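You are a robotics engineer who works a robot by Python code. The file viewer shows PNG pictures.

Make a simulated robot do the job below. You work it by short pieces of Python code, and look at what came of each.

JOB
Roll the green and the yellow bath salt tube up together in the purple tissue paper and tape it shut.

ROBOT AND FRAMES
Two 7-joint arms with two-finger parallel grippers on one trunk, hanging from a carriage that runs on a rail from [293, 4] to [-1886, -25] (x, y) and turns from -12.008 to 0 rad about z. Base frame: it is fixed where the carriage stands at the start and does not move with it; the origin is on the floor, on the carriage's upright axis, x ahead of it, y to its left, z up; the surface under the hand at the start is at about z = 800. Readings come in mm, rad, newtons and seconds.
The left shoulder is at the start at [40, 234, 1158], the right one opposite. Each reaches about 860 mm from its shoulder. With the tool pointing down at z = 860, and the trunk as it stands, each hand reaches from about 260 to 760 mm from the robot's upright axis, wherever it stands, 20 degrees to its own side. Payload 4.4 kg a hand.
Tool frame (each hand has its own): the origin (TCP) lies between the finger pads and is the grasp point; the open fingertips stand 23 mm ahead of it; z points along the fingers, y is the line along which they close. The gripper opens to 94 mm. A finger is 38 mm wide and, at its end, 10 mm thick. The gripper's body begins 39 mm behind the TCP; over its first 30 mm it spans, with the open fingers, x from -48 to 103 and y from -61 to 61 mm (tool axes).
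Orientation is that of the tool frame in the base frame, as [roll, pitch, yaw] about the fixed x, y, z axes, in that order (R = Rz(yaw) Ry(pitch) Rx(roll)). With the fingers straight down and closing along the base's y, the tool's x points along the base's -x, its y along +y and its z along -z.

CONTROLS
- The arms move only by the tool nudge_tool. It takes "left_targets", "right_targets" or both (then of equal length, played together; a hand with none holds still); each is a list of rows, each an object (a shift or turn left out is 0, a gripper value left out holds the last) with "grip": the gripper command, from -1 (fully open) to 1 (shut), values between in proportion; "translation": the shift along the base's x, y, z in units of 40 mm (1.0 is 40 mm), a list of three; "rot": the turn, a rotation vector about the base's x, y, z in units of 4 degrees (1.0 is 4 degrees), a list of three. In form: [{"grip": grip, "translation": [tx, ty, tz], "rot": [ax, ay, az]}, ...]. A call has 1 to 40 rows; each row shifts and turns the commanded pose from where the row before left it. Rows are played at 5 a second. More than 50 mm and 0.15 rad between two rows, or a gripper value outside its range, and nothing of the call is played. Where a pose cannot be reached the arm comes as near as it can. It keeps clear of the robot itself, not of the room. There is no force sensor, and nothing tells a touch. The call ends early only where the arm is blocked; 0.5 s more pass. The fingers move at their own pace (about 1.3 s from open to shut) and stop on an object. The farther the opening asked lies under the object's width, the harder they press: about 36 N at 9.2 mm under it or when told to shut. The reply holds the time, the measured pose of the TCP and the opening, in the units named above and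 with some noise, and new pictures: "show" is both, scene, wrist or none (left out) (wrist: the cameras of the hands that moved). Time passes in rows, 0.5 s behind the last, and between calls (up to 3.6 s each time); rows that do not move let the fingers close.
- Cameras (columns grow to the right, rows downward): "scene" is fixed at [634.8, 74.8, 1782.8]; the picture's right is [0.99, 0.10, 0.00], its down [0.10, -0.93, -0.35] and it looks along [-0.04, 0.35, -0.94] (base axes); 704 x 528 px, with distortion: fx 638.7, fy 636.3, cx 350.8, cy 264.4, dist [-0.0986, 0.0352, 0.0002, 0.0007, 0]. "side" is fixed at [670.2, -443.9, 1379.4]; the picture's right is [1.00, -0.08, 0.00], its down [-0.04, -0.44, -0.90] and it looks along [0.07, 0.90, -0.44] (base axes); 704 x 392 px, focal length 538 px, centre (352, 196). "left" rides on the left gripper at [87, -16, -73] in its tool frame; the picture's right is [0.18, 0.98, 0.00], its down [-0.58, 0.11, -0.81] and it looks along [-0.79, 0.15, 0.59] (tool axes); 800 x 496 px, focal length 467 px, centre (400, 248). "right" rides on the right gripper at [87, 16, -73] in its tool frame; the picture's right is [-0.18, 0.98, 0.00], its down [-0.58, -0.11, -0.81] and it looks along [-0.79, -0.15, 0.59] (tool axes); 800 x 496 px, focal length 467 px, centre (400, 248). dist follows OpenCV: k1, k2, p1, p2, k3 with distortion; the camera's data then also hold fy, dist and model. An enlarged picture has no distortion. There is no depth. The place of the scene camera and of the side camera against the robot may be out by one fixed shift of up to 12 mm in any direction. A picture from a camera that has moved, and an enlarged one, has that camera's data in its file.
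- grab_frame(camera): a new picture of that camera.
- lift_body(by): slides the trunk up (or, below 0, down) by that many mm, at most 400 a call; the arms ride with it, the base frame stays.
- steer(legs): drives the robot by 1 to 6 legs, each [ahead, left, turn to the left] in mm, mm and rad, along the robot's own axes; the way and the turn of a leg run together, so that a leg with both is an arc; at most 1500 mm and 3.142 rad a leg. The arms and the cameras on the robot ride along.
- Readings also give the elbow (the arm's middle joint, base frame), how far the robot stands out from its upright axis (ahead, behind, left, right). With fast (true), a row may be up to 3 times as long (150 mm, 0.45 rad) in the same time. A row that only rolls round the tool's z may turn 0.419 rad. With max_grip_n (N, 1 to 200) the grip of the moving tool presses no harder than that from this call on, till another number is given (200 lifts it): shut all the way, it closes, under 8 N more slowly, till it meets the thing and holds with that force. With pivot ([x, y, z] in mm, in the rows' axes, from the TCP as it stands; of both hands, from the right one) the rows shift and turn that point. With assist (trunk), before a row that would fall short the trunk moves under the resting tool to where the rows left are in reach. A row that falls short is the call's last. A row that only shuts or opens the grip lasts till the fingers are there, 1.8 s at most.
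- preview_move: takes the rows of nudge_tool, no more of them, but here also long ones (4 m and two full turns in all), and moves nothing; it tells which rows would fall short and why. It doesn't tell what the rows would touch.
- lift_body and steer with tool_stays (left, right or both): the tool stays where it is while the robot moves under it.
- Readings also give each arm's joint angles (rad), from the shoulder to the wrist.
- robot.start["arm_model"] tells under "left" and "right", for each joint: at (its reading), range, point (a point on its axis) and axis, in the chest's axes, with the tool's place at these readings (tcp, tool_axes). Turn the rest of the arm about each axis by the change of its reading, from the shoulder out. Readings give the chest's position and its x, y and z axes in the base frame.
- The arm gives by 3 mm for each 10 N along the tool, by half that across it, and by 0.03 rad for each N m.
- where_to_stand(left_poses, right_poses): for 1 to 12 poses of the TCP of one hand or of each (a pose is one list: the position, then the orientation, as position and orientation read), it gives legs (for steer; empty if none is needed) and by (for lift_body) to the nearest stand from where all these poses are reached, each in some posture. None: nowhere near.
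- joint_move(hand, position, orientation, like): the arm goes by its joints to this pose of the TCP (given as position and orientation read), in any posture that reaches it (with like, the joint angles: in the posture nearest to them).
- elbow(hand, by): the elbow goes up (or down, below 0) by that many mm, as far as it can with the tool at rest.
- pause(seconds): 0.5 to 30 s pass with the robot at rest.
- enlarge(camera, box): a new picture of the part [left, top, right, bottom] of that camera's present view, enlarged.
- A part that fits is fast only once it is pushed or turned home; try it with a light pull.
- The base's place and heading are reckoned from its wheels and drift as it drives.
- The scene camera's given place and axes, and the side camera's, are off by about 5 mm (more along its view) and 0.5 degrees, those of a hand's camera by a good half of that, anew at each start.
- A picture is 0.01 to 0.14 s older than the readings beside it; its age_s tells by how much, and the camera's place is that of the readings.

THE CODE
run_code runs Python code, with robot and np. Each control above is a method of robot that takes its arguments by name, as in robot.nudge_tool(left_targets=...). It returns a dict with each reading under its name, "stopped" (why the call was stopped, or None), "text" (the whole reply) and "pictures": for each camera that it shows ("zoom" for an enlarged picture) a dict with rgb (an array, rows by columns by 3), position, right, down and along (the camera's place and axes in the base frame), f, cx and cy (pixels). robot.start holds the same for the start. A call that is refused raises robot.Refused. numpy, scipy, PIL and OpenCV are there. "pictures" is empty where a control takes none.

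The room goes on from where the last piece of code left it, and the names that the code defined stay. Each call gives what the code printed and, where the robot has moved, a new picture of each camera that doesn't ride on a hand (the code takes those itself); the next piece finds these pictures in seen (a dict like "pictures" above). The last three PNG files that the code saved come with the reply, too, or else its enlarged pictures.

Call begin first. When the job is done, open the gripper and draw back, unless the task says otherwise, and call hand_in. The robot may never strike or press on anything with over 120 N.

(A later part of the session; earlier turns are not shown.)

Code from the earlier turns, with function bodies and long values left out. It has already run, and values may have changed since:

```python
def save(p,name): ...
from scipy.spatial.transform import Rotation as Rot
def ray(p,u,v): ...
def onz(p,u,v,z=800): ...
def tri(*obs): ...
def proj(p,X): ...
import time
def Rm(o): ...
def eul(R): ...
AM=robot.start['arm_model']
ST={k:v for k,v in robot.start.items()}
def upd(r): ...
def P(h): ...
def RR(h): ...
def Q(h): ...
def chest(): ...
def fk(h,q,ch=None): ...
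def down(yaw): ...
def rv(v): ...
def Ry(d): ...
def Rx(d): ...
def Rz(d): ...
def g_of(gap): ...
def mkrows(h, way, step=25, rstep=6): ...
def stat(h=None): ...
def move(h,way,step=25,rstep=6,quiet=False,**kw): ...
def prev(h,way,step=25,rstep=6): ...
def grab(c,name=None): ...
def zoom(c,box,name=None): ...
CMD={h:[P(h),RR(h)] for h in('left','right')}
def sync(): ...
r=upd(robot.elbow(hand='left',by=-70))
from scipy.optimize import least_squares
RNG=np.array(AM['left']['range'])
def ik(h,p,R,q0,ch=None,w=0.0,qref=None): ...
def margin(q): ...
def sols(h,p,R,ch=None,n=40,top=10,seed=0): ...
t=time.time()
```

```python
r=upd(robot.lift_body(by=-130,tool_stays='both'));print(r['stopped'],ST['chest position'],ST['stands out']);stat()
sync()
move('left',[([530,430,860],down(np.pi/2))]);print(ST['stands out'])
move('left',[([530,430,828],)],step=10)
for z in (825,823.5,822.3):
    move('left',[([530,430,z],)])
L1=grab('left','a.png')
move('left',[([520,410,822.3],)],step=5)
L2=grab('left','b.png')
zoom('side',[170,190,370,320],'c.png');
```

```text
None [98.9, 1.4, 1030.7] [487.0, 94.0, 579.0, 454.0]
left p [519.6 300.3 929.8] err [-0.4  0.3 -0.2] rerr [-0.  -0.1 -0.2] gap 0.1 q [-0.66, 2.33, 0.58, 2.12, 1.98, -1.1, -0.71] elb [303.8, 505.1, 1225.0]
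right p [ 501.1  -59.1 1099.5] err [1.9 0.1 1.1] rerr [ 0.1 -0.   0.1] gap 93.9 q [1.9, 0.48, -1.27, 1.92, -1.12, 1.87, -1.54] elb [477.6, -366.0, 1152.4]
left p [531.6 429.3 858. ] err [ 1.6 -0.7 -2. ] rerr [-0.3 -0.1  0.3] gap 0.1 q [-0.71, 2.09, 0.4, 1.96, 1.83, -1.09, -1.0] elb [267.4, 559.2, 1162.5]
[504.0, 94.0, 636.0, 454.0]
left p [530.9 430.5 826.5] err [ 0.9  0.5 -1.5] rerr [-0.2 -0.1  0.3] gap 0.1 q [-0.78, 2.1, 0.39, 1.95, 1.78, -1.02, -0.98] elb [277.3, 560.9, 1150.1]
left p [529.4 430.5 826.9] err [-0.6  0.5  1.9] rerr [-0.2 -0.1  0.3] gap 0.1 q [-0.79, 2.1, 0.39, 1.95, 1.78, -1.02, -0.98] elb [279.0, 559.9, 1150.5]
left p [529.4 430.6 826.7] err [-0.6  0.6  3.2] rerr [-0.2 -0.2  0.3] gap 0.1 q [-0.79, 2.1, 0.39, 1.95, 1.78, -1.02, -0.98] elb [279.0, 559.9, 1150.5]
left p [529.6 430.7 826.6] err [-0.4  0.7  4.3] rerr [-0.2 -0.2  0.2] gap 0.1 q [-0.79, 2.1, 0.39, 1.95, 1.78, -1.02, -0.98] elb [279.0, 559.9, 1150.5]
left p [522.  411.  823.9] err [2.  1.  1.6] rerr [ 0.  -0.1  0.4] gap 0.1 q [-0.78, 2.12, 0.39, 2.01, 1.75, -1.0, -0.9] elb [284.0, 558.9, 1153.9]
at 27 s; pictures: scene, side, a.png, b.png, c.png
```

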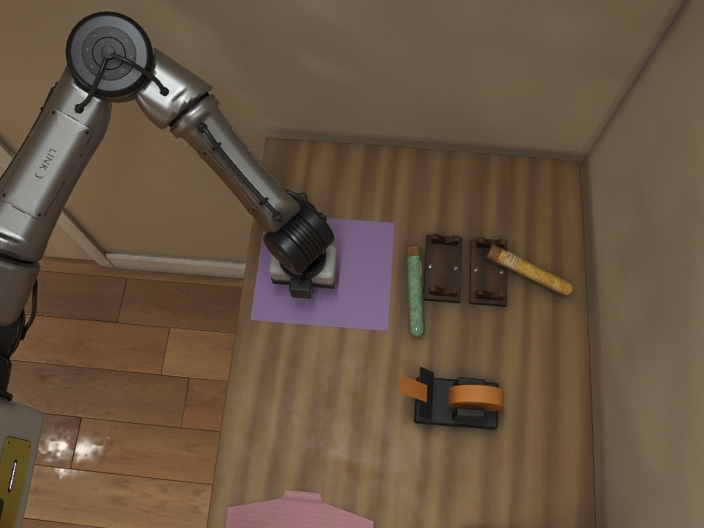

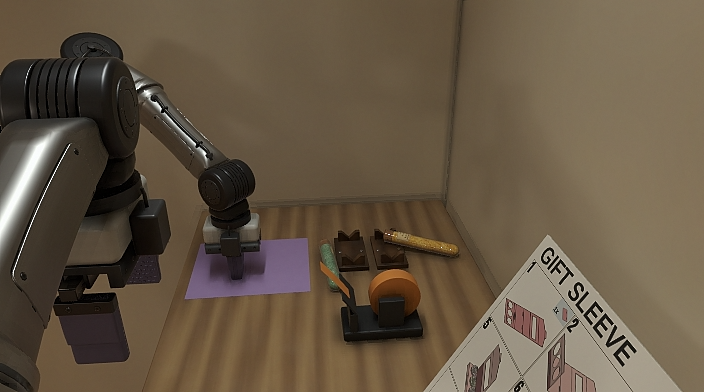

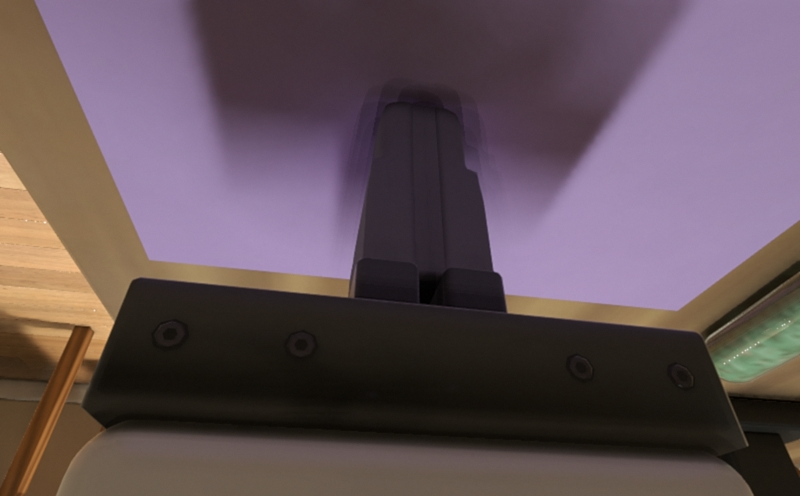

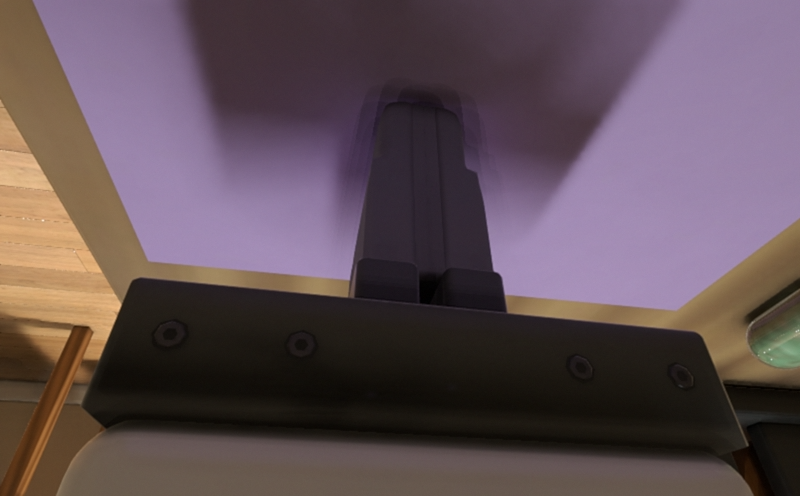

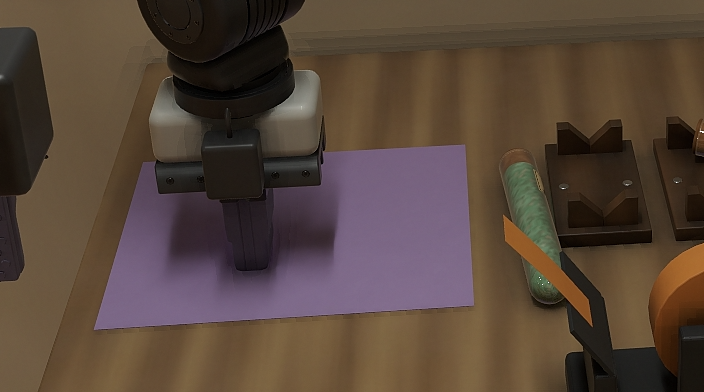

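```python
move('left',[([470,350,822.8],)],step=6)
L2=grab('left','a.png')
move('left',[([470,350,832],)],step=3)
move('left',[([490,380,930],)])
L3=grab('left','b.png')
zoom('side',[130,200,330,350],'c.png');
```

```text
left p [473.7 350.7 824.5] err [3.7 0.7 1.7] rerr [-0.1 -0.3  0.4] gap 0.1 q [-0.75, 2.16, 0.38, 2.25, 1.64, -0.96, -0.62] elb [289.0, 549.2, 1170.9]
left p [470.  348.8 830.4] err [ 0.  -1.2 -1.6] rerr [-0.1  0.   0.1] gap 0.1 q [-0.73, 2.16, 0.38, 2.25, 1.66, -0.97, -0.63] elb [283.4, 549.8, 1172.9]
left p [491.6 379.3 927.9] err [ 1.6 -0.7 -2.1] rerr [-0.1 -0.1  0.2] gap 0.1 q [-0.49, 2.1, 0.41, 2.14, 1.91, -1.21, -0.86] elb [236.3, 558.7, 1194.7]
at 32 s; pictures: scene, side, a.png, b.png, c.png
```

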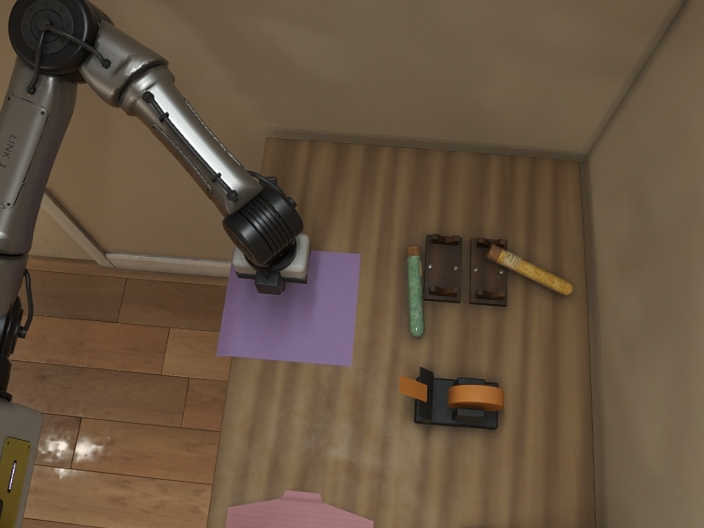

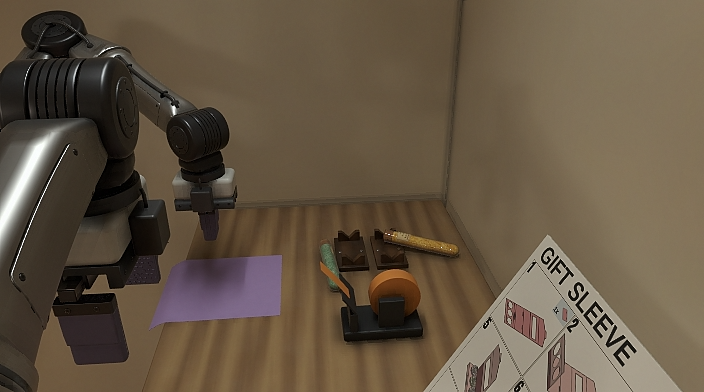

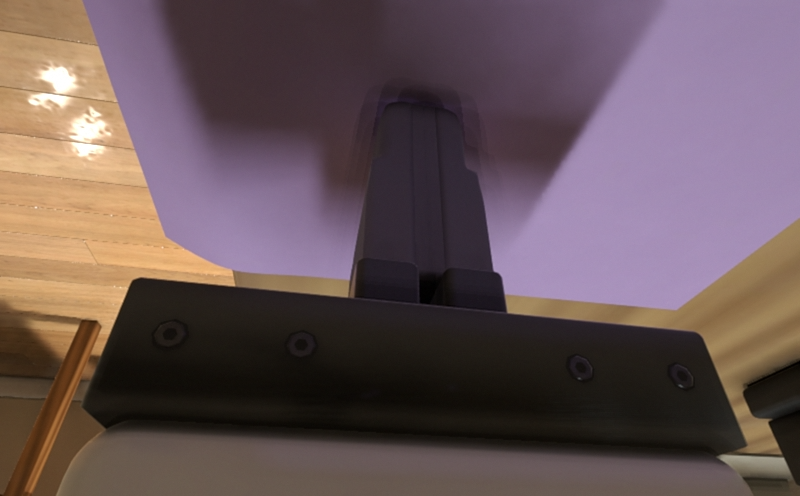

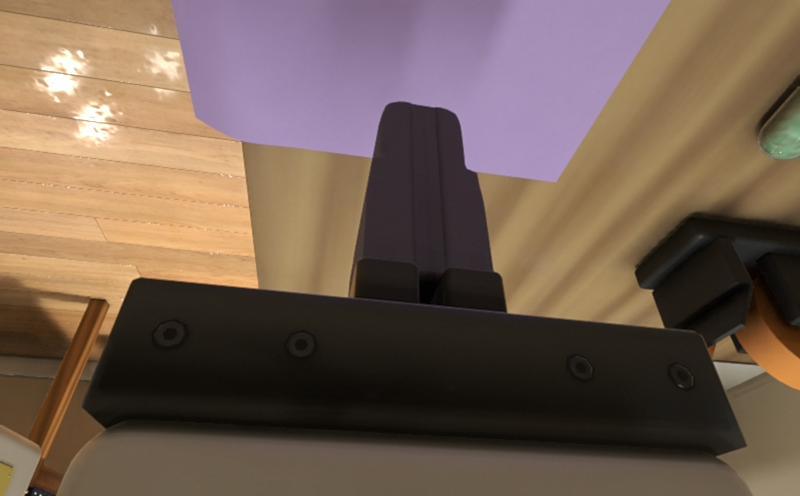

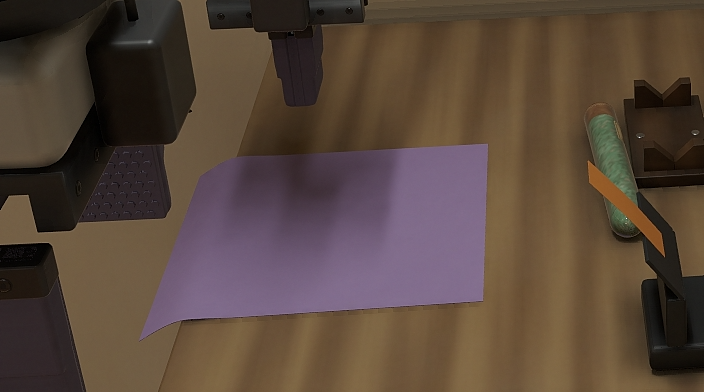

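```python
Za=zoom('left',[160,60,320,160],'a.png')
Zb=zoom('side',[140,290,220,335],'b.png')
Zc=zoom('scene',[205,300,305,375],'c.png')
print(tri((L3,195,118),(seen['side'],150,329),(seen['scene'],216,355)))
print('edge',onz(L3,242,143),onz(L3,257,287),onz(L2,233,271))
print('far corner',onz(L3,556,181),onz(seen['side'],280,315),onz(seen['scene'],352,366),onz(seen['scene'],361,254),onz(seen['side'],282,255))
```

```text
(array([397.3, 279.5, 792.4]), [4.3, 4.6, 6.6])
edge [421.5 277.8 800. ] [421.4 121.6 800. ] [421.2 278.5 800. ]
far corner [606.7 282.8 800. ] [609.5 295.9 800. ] [615.9 276.8 800. ] [611.7 465.4 800. ] [606.5 486.6 800. ]
at 32 s; pictures: a.png, b.png, c.png
```

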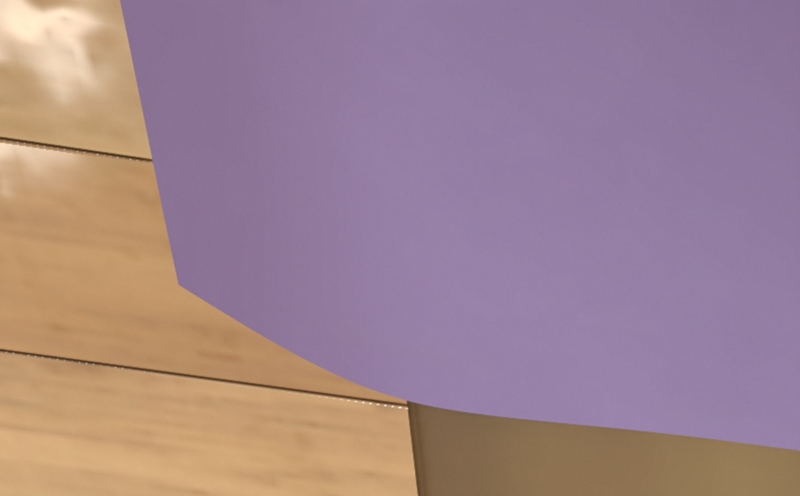

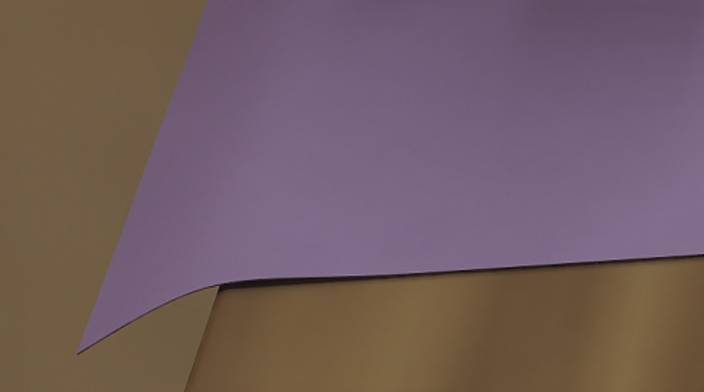

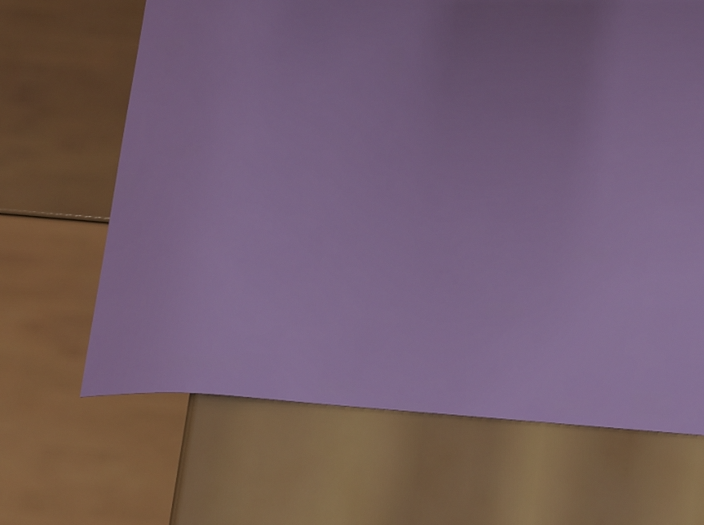

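```python
move('left',[([590,377,880],down(np.pi/2),g_of(36))])
L1=grab('left','a.png')
move('left',[([590,377,830],)],step=10)
move('left',[([590,377,825],)],step=3)
move('left',[([590,377,822.5],)],step=3)
L2=grab('left','b.png')
zoom('side',[190,220,330,320],'c.png');
```

```text
left p [590.6 376.7 878.4] err [ 0.6 -0.3 -1.6] rerr [-0.1  0.   0.1] gap 36.2 q [-0.84, 2.3, 0.53, 1.82, 1.97, -1.07, -0.98] elb [331.5, 513.3, 1186.1]
left p [589.  375.6 828.2] err [-1.  -1.4 -1.8] rerr [-0.1 -0.1  0.1] gap 36.2 q [-0.93, 2.32, 0.52, 1.82, 1.91, -0.96, -0.95] elb [350.8, 511.1, 1165.2]
left p [590.1 375.9 824.9] err [ 0.1 -1.1 -0.1] rerr [-0.1  0.   0.2] gap 36.2 q [-0.94, 2.32, 0.52, 1.81, 1.91, -0.96, -0.95] elb [350.9, 511.1, 1165.9]
left p [590.  376.  824.8] err [ 0.  -1.   2.3] rerr [-0.1  0.1  0.1] gap 36.0 q [-0.95, 2.32, 0.52, 1.81, 1.91, -0.96, -0.95] elb [350.9, 511.1, 1165.9]
at 37 s; pictures: scene, side, a.png, b.png, c.png
```

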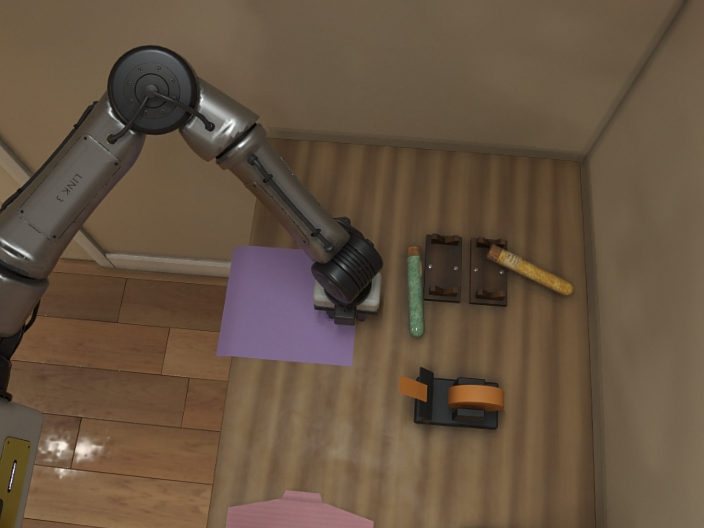

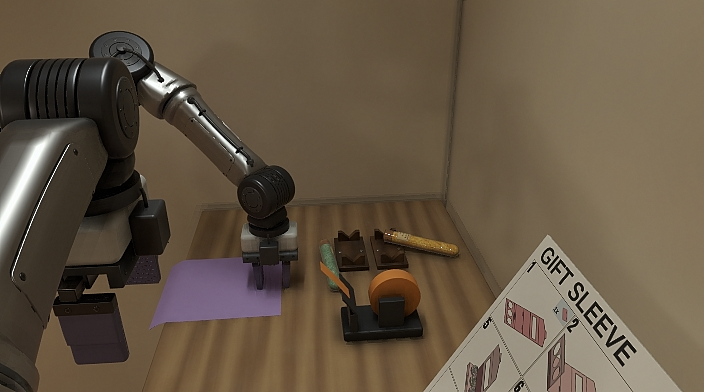

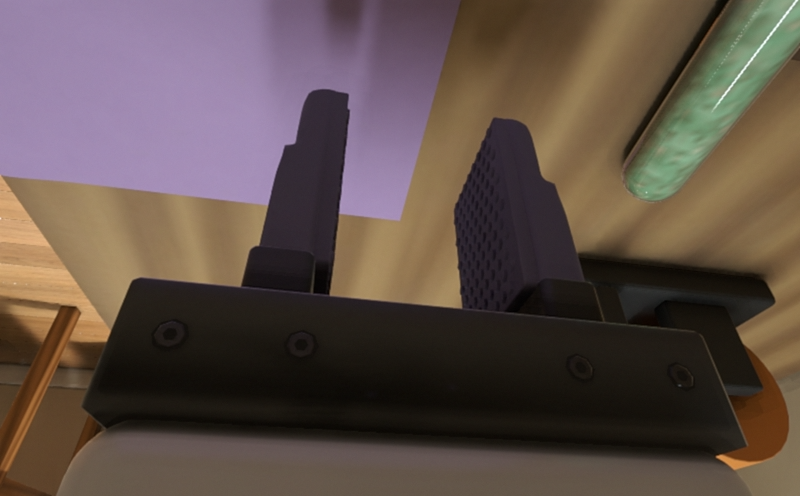

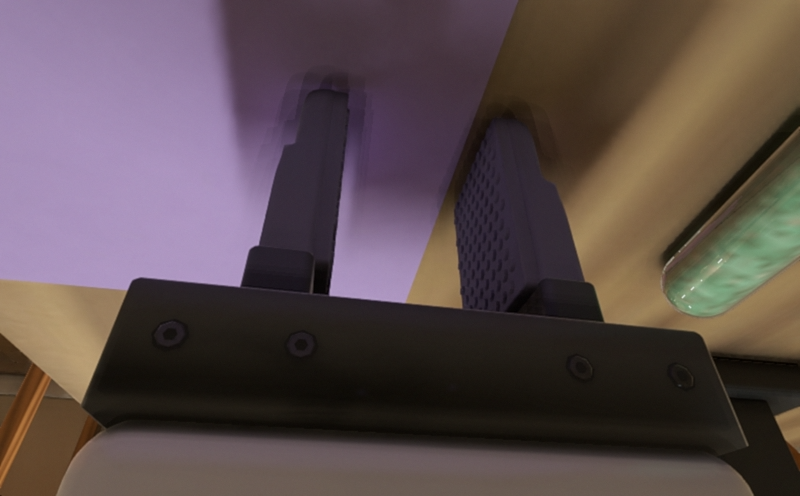

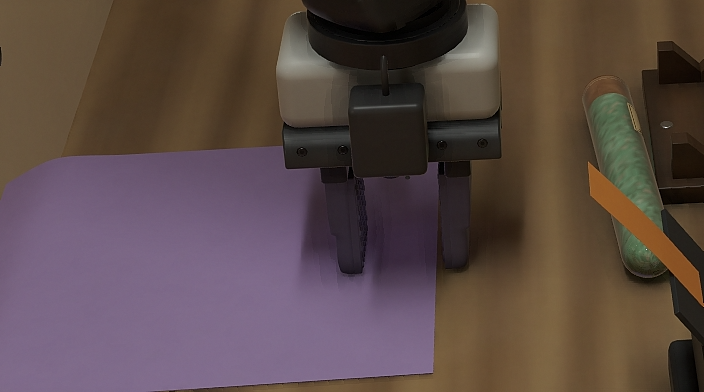

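```python
def about(h,piv,dR):
    p,R=CMD[h];piv=np.array(piv,float)
    return piv+dR@(p-piv),dR@R
p,R=about('left',[567,377,800],Ry(3))
move('left',[(p,R)])
move('left',[(None,None,g_of(30))],max_grip_n=20)
L1=grab('left','a.png')
move('left',[(None,None,g_of(24))])
L2=grab('left','b.png')
zoom('side',[220,240,320,320],'c.png');
```

```text
left p [591.6 377.2 824.2] err [0.5 0.2 2.9] rerr [-0.1 -0.2  0.1] gap 35.8 q [-0.96, 2.33, 0.53, 1.78, 1.96, -1.0, -0.99] elb [356.8, 505.8, 1162.0]
left p [590.5 375.7 824.6] err [-0.6 -1.3  3.3] rerr [-0.1 -0.3  0. ] gap 36.0 q [-0.96, 2.33, 0.53, 1.78, 1.95, -1.0, -0.99] elb [355.9, 506.8, 1161.7]
left p [593.6 376.2 824.2] err [ 2.5 -0.8  2.9] rerr [-0.1 -0.4  0.1] gap 22.6 q [-0.97, 2.34, 0.53, 1.77, 1.95, -1.0, -0.99] elb [356.9, 508.5, 1161.3]
at 40 s; pictures: scene, side, a.png, b.png, c.png
```

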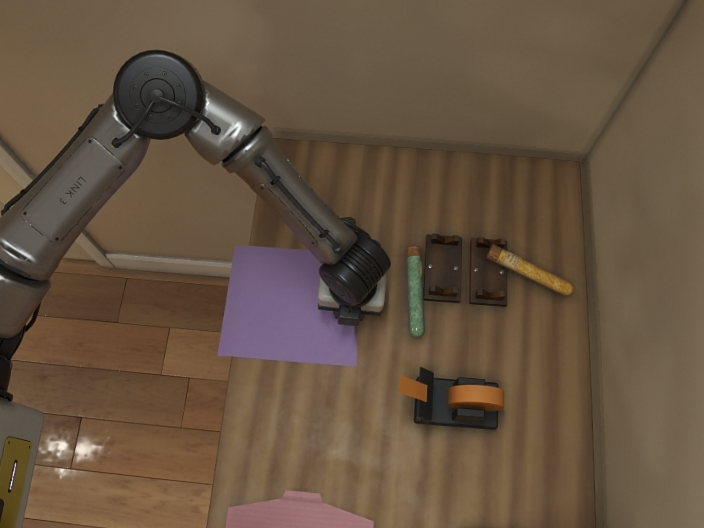

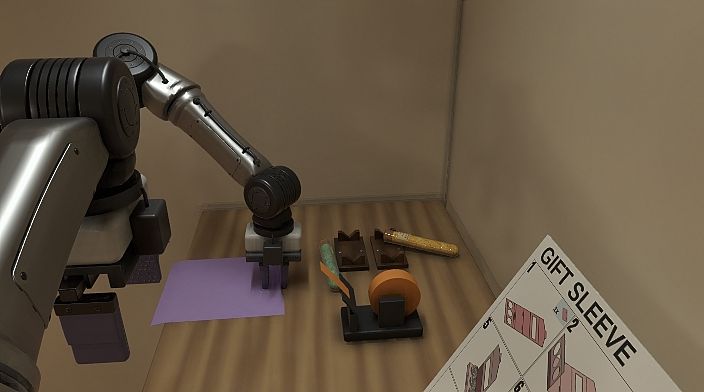

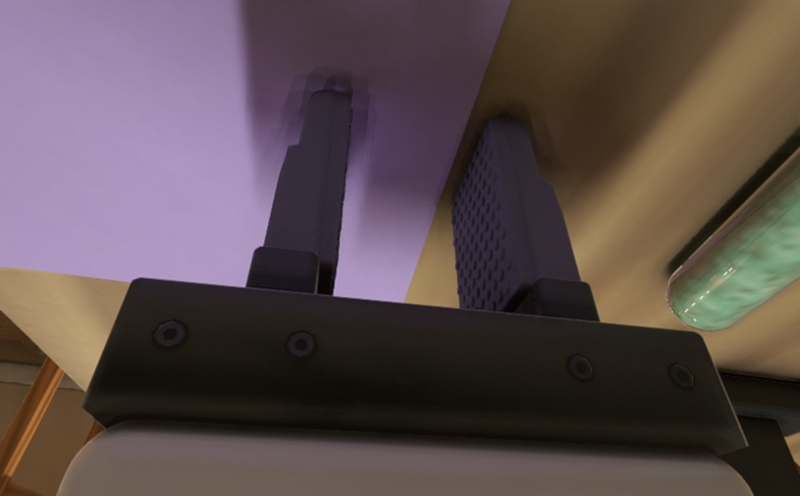

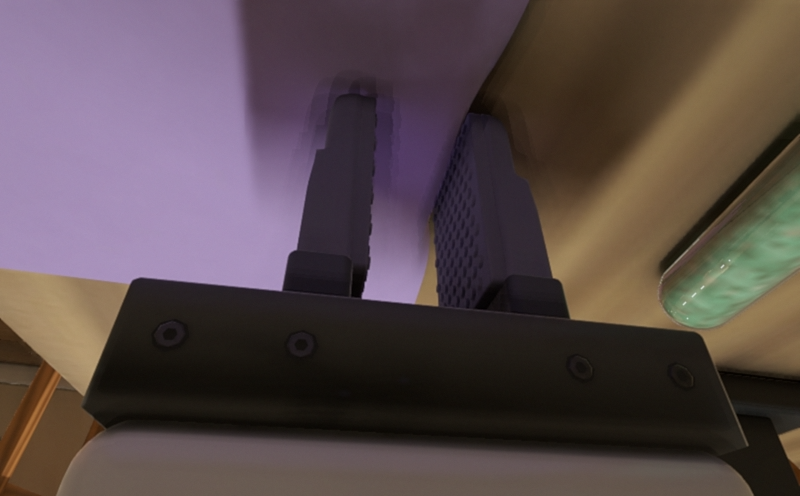

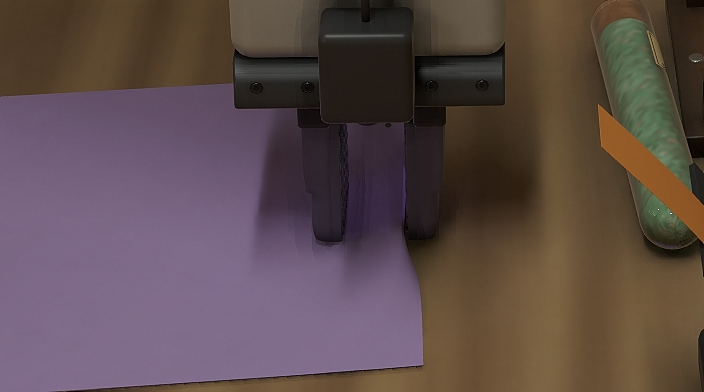

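```python
move('left',[(None,None,g_of(14))]); robot.pause(seconds=0.5)
L1=grab('left','a.png')
move('left',[(None,None,1)]); r=upd(robot.pause(seconds=1)); stat('left')
L2=grab('left','b.png')
zoom('side',[220,240,320,320],'c.png');
```

```text
left p [592.1 376.6 824.5] err [ 1.  -0.4  3.2] rerr [0.1 0.1 0. ] gap 14.0 q [-0.97, 2.34, 0.53, 1.77, 1.96, -1.01, -0.99] elb [356.9, 508.5, 1161.3]
left p [591.6 376.5 824.7] err [ 0.5 -0.5  3.4] rerr [0.1 0.1 0. ] gap 2.7 q [-0.96, 2.33, 0.53, 1.78, 1.96, -1.01, -0.99] elb [357.4, 504.5, 1160.4]
left p [591.6 376.5 824.7] err [ 0.5 -0.5  3.4] rerr [ 0.  -0.1  0. ] gap 2.7 q [-0.96, 2.33, 0.53, 1.78, 1.96, -1.01, -0.99] elb [357.4, 504.5, 1160.4]
at 44 s; pictures: scene, side, a.png, b.png, c.png
```

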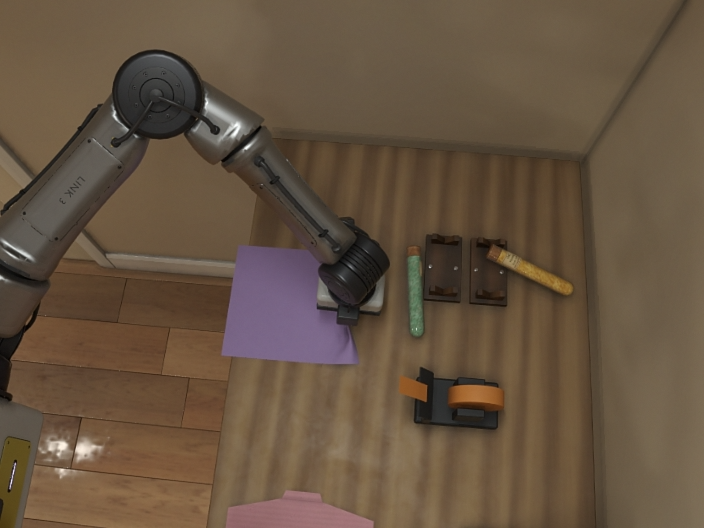

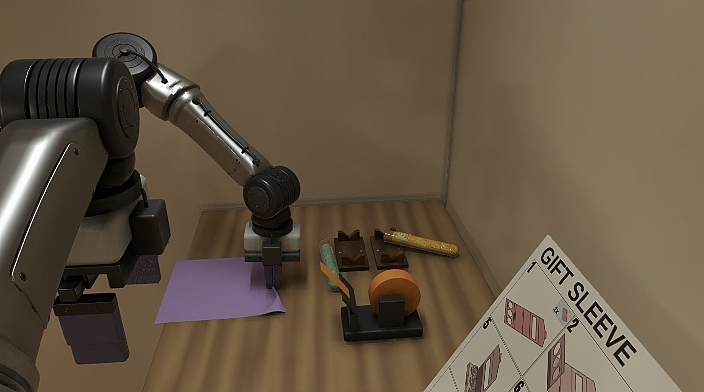

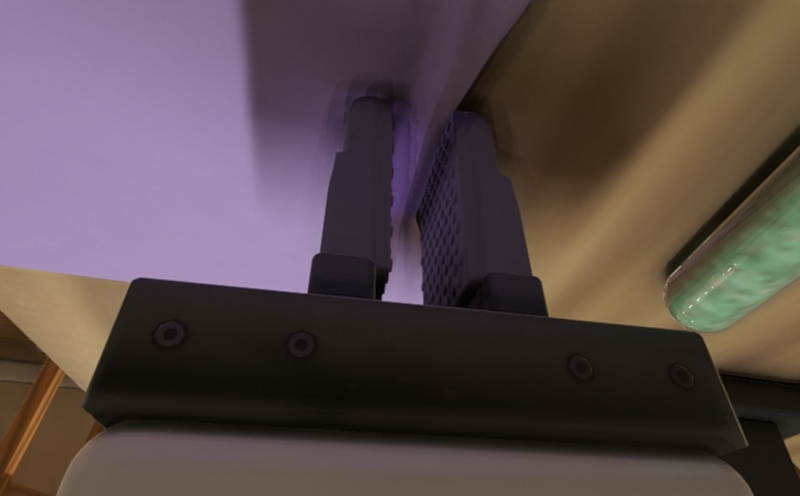

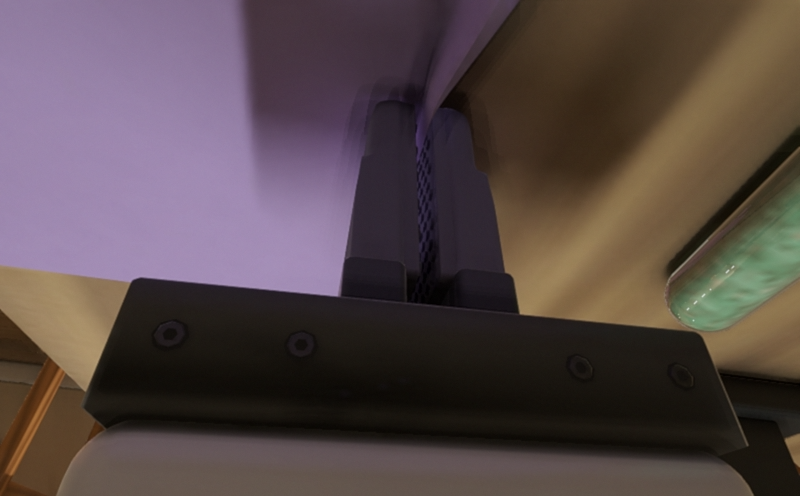

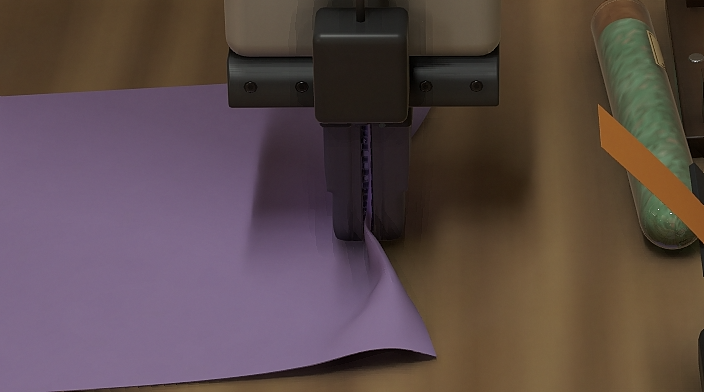

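```python
move('left',[([585,377,850],down(np.pi/2)),([565,377,880],)],step=10)
L1=grab('left','a.png')
zoom('side',[150,200,330,340],'b.png')
zoom('scene',[200,230,390,380],'c.png');
```

```text
left p [563.5 376.  878.4] err [-1.5 -1.  -1.6] rerr [ 0.2  0.2 -0.1] gap 2.7 q [-0.78, 2.26, 0.5, 1.92, 1.93, -1.07, -0.94] elb [316.5, 525.1, 1191.2]
at 45 s; pictures: scene, side, a.png, b.png, c.png
```

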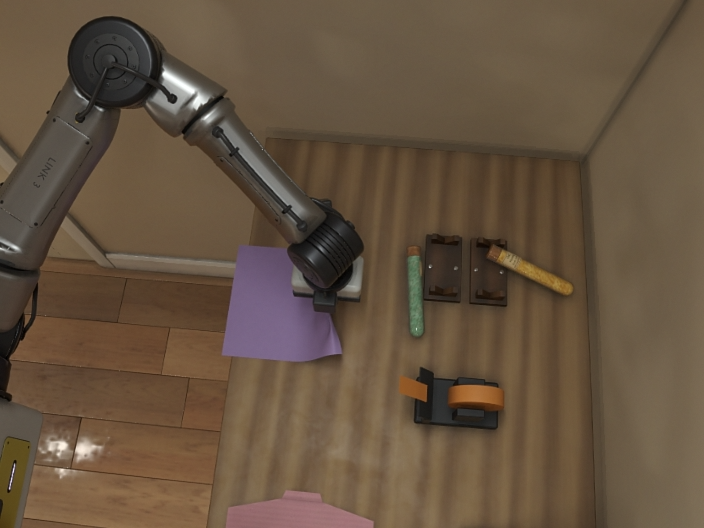

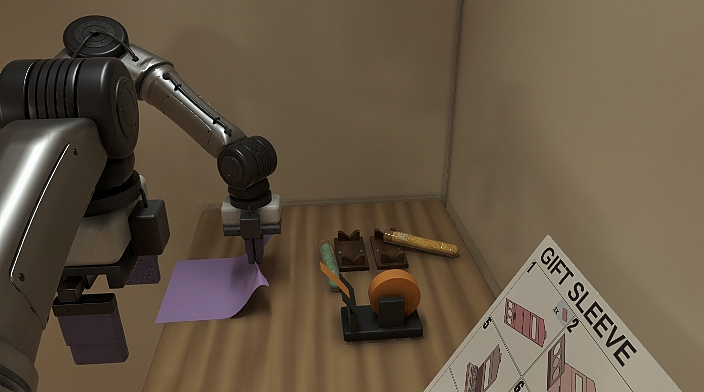

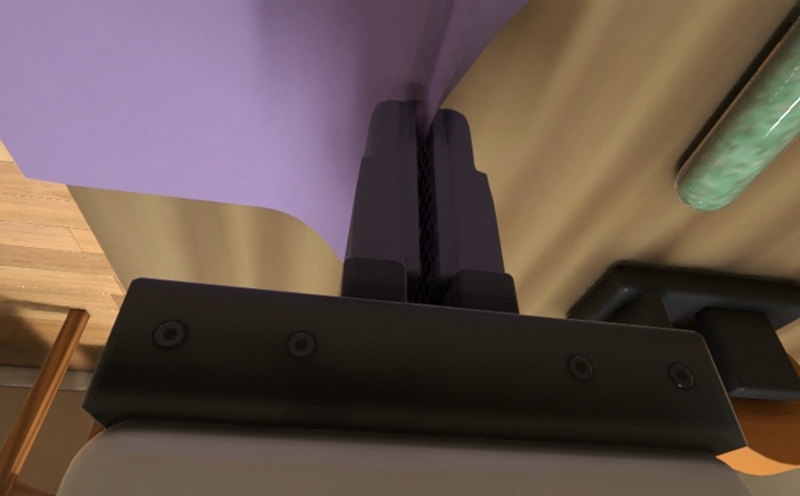

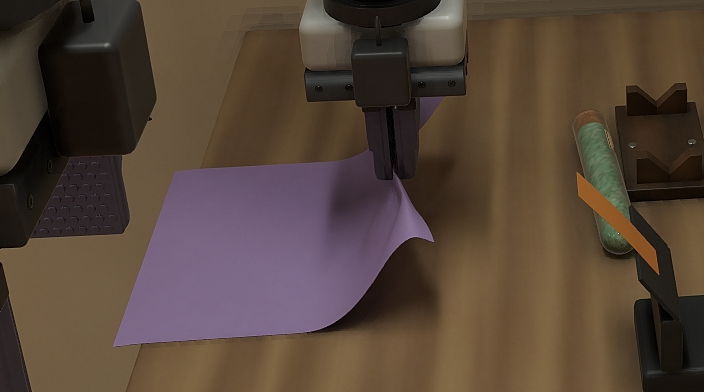

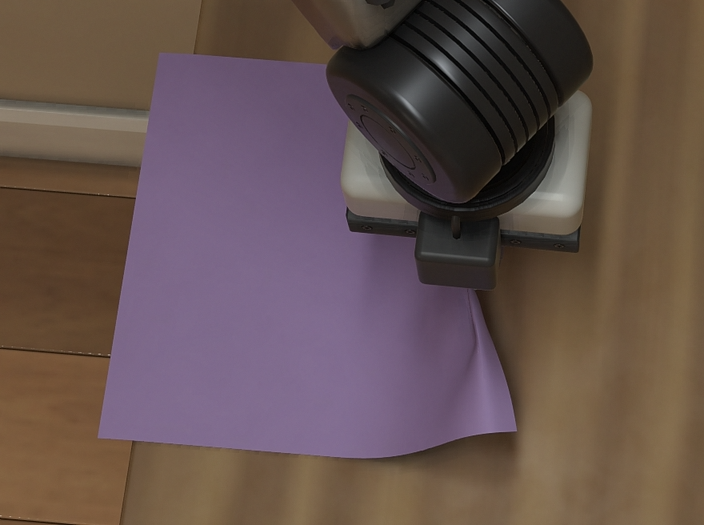

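```python
move('left',[([590,377,850],),([625,377,830],)],step=8)
move('left',[(None,None,g_of(40))]);robot.pause(seconds=0.5)
L1=grab('left','a.png')
move('left',[([625,400,910],)],step=15)
L2=grab('left','b.png')
zoom('side',[170,220,340,340],'c.png');
```

```text
left p [625.2 375.4 828.9] err [ 0.2 -1.6 -1.1] rerr [ 0.2  0.2 -0.1] gap 2.7 q [-1.01, 2.37, 0.57, 1.68, 1.98, -1.0, -1.03] elb [371.2, 496.0, 1158.9]
left p [625.3 375.4 828.9] err [ 0.3 -1.6 -1.1] rerr [ 0.2  0.2 -0.1] gap 40.4 q [-1.01, 2.37, 0.57, 1.68, 1.98, -1.0, -1.03] elb [371.2, 496.0, 1158.9]
left p [624.2 398.7 908.6] err [-0.8 -1.3 -1.4] rerr [ 0.2  0.2 -0.1] gap 40.4 q [-0.86, 2.32, 0.59, 1.65, 2.04, -1.17, -1.12] elb [342.5, 505.6, 1183.2]
at 51 s; pictures: scene, side, a.png, b.png, c.png
```

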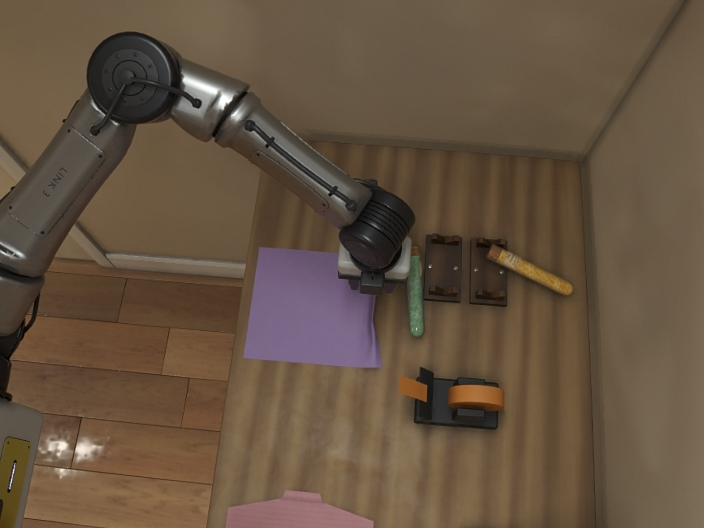

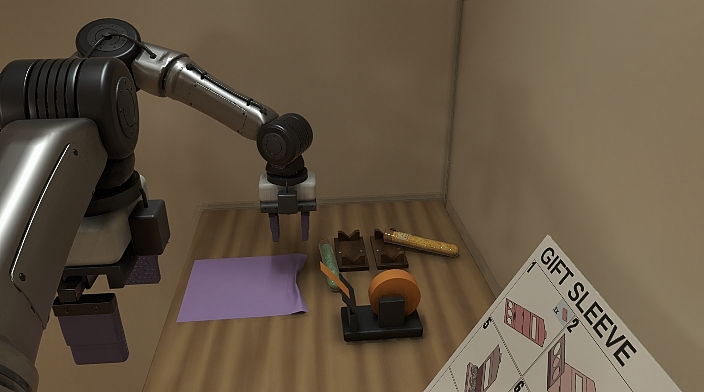

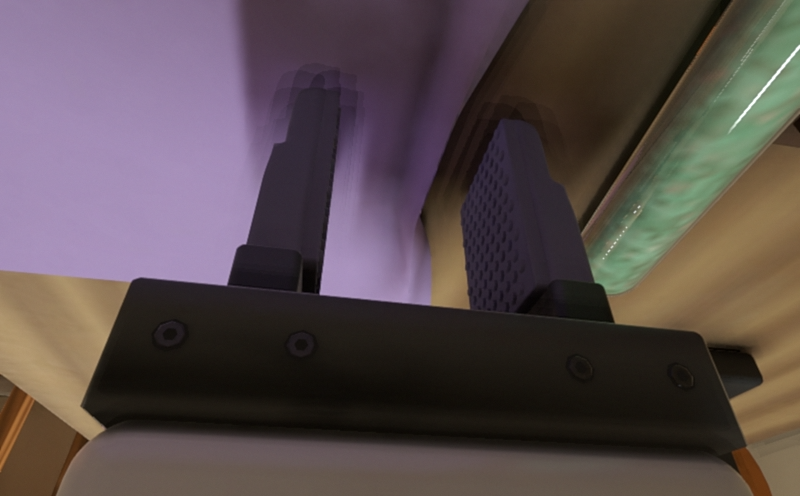

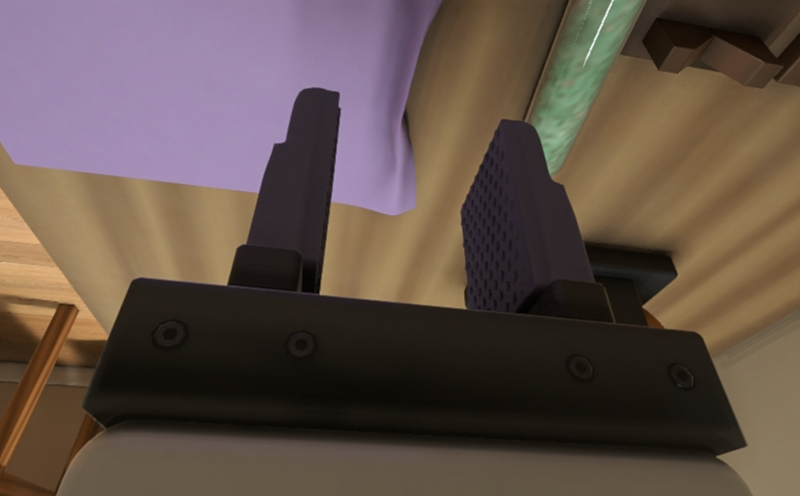

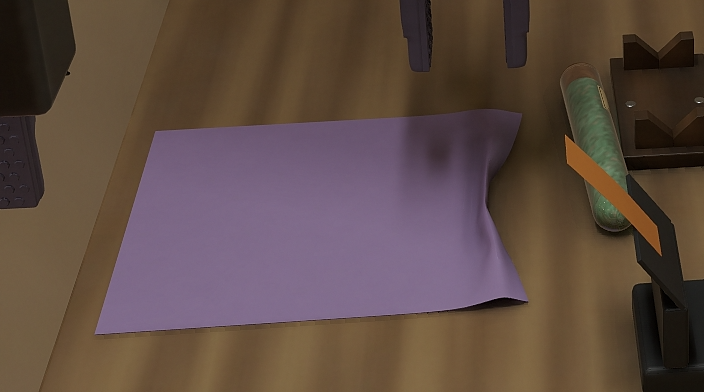

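```python
move('left',[([640,385,900],down(np.radians(10)),-1)],rstep=8)
L1=grab('left','a.png')
Za=zoom('side',[270,245,330,325],'b.png')
move('left',[([660,385,870],)])
L2=grab('left','c.png')
```

```text
left p [640.4 383.  898.3] err [ 0.4 -2.  -1.7] rerr [ 0.1 -0.  -0.1] gap 94.0 q [-1.0, 2.3, 0.78, 1.61, 1.95, -1.24, -2.46] elb [354.6, 507.2, 1155.0]
left p [661.3 384.  869.4] err [ 1.3 -1.  -0.6] rerr [0.1 0.2 0. ] gap 94.0 q [-1.09, 2.35, 0.78, 1.52, 1.95, -1.19, -2.49] elb [374.8, 497.3, 1142.8]
at 55 s; pictures: scene, side, a.png, b.png, c.png
```

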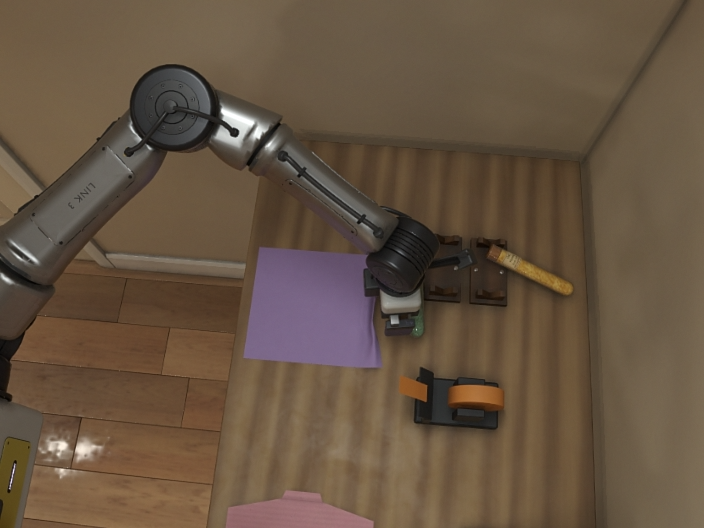

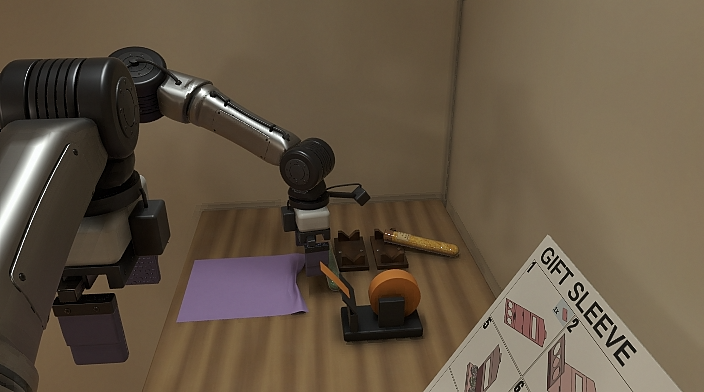

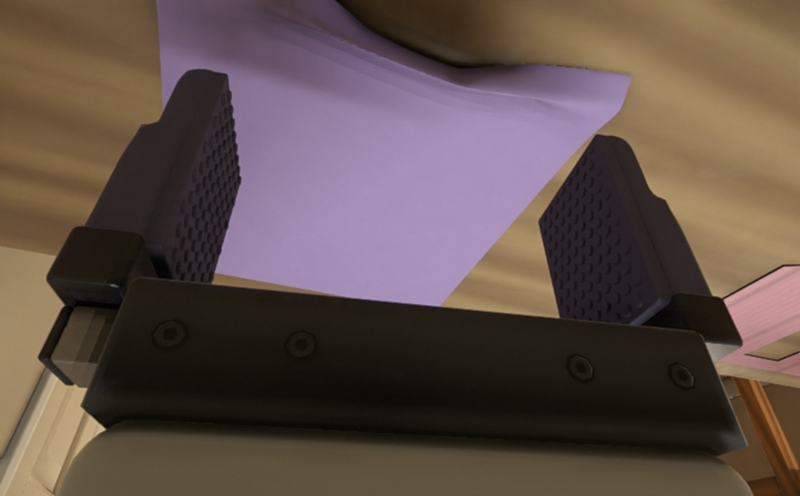

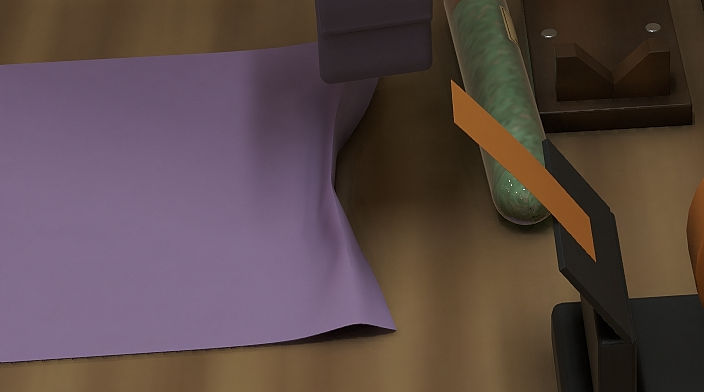

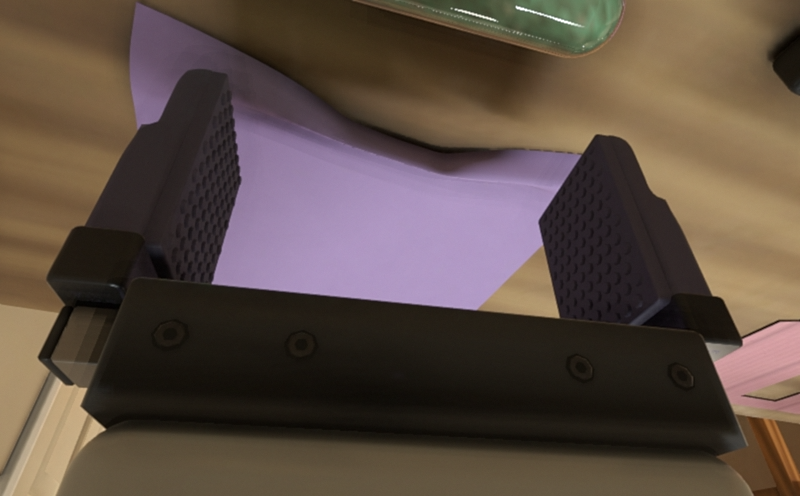

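```python
move('left',[([600,380,900],),([530,375,880],down(np.pi/2),1)],rstep=8)
L1=grab('left','a.png')
move('left',[([530,375,830],)],step=12)
move('left',[([530,375,823],)],step=3)
move('left',[([491,290,823],)],step=7)
move('left',[([493,290,832],)],step=3)
move('left',[([510,330,930],)])
L2=grab('left','b.png')
zoom('scene',[190,270,390,440],'c.png');
```

```text
left p [530.7 373.2 877.9] err [ 0.7 -1.8 -2.1] rerr [0.1 0.1 0.5] gap 39.1 q [-0.75, 2.15, 0.53, 2.03, 1.84, -1.13, -0.84] elb [286.9, 547.4, 1173.4]
left p [529.6 373.3 829.6] err [-0.4 -1.7 -0.4] rerr [0.1 0.2 0.1] gap 0.6 q [-0.86, 2.17, 0.5, 2.03, 1.76, -1.02, -0.81] elb [307.5, 547.1, 1156.5]
left p [528.9 373.5 825.1] err [-1.1 -1.5  2.1] rerr [0.1 0.2 0.1] gap 0.6 q [-0.87, 2.18, 0.5, 2.03, 1.75, -1.01, -0.8] elb [308.3, 541.2, 1155.5]
left p [492.3 289.1 825. ] err [ 1.3 -0.9  2. ] rerr [ 0.2 -0.1  0.1] gap 0.6 q [-0.89, 2.32, 0.55, 2.23, 1.67, -0.93, -0.47] elb [342.1, 509.0, 1176.8]
left p [494.8 289.1 830.7] err [ 1.8 -0.9 -1.3] rerr [0.1 0.1 0.3] gap 0.6 q [-0.87, 2.32, 0.56, 2.22, 1.7, -0.95, -0.49] elb [341.4, 511.0, 1181.4]
left p [510.7 328.9 928.7] err [ 0.7 -1.1 -1.3] rerr [-0.   0.1  0.3] gap 0.6 q [-0.65, 2.21, 0.6, 2.13, 1.93, -1.2, -0.74] elb [283.5, 534.3, 1199.9]
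at 66 s; pictures: scene, side, a.png, b.png, c.png
```

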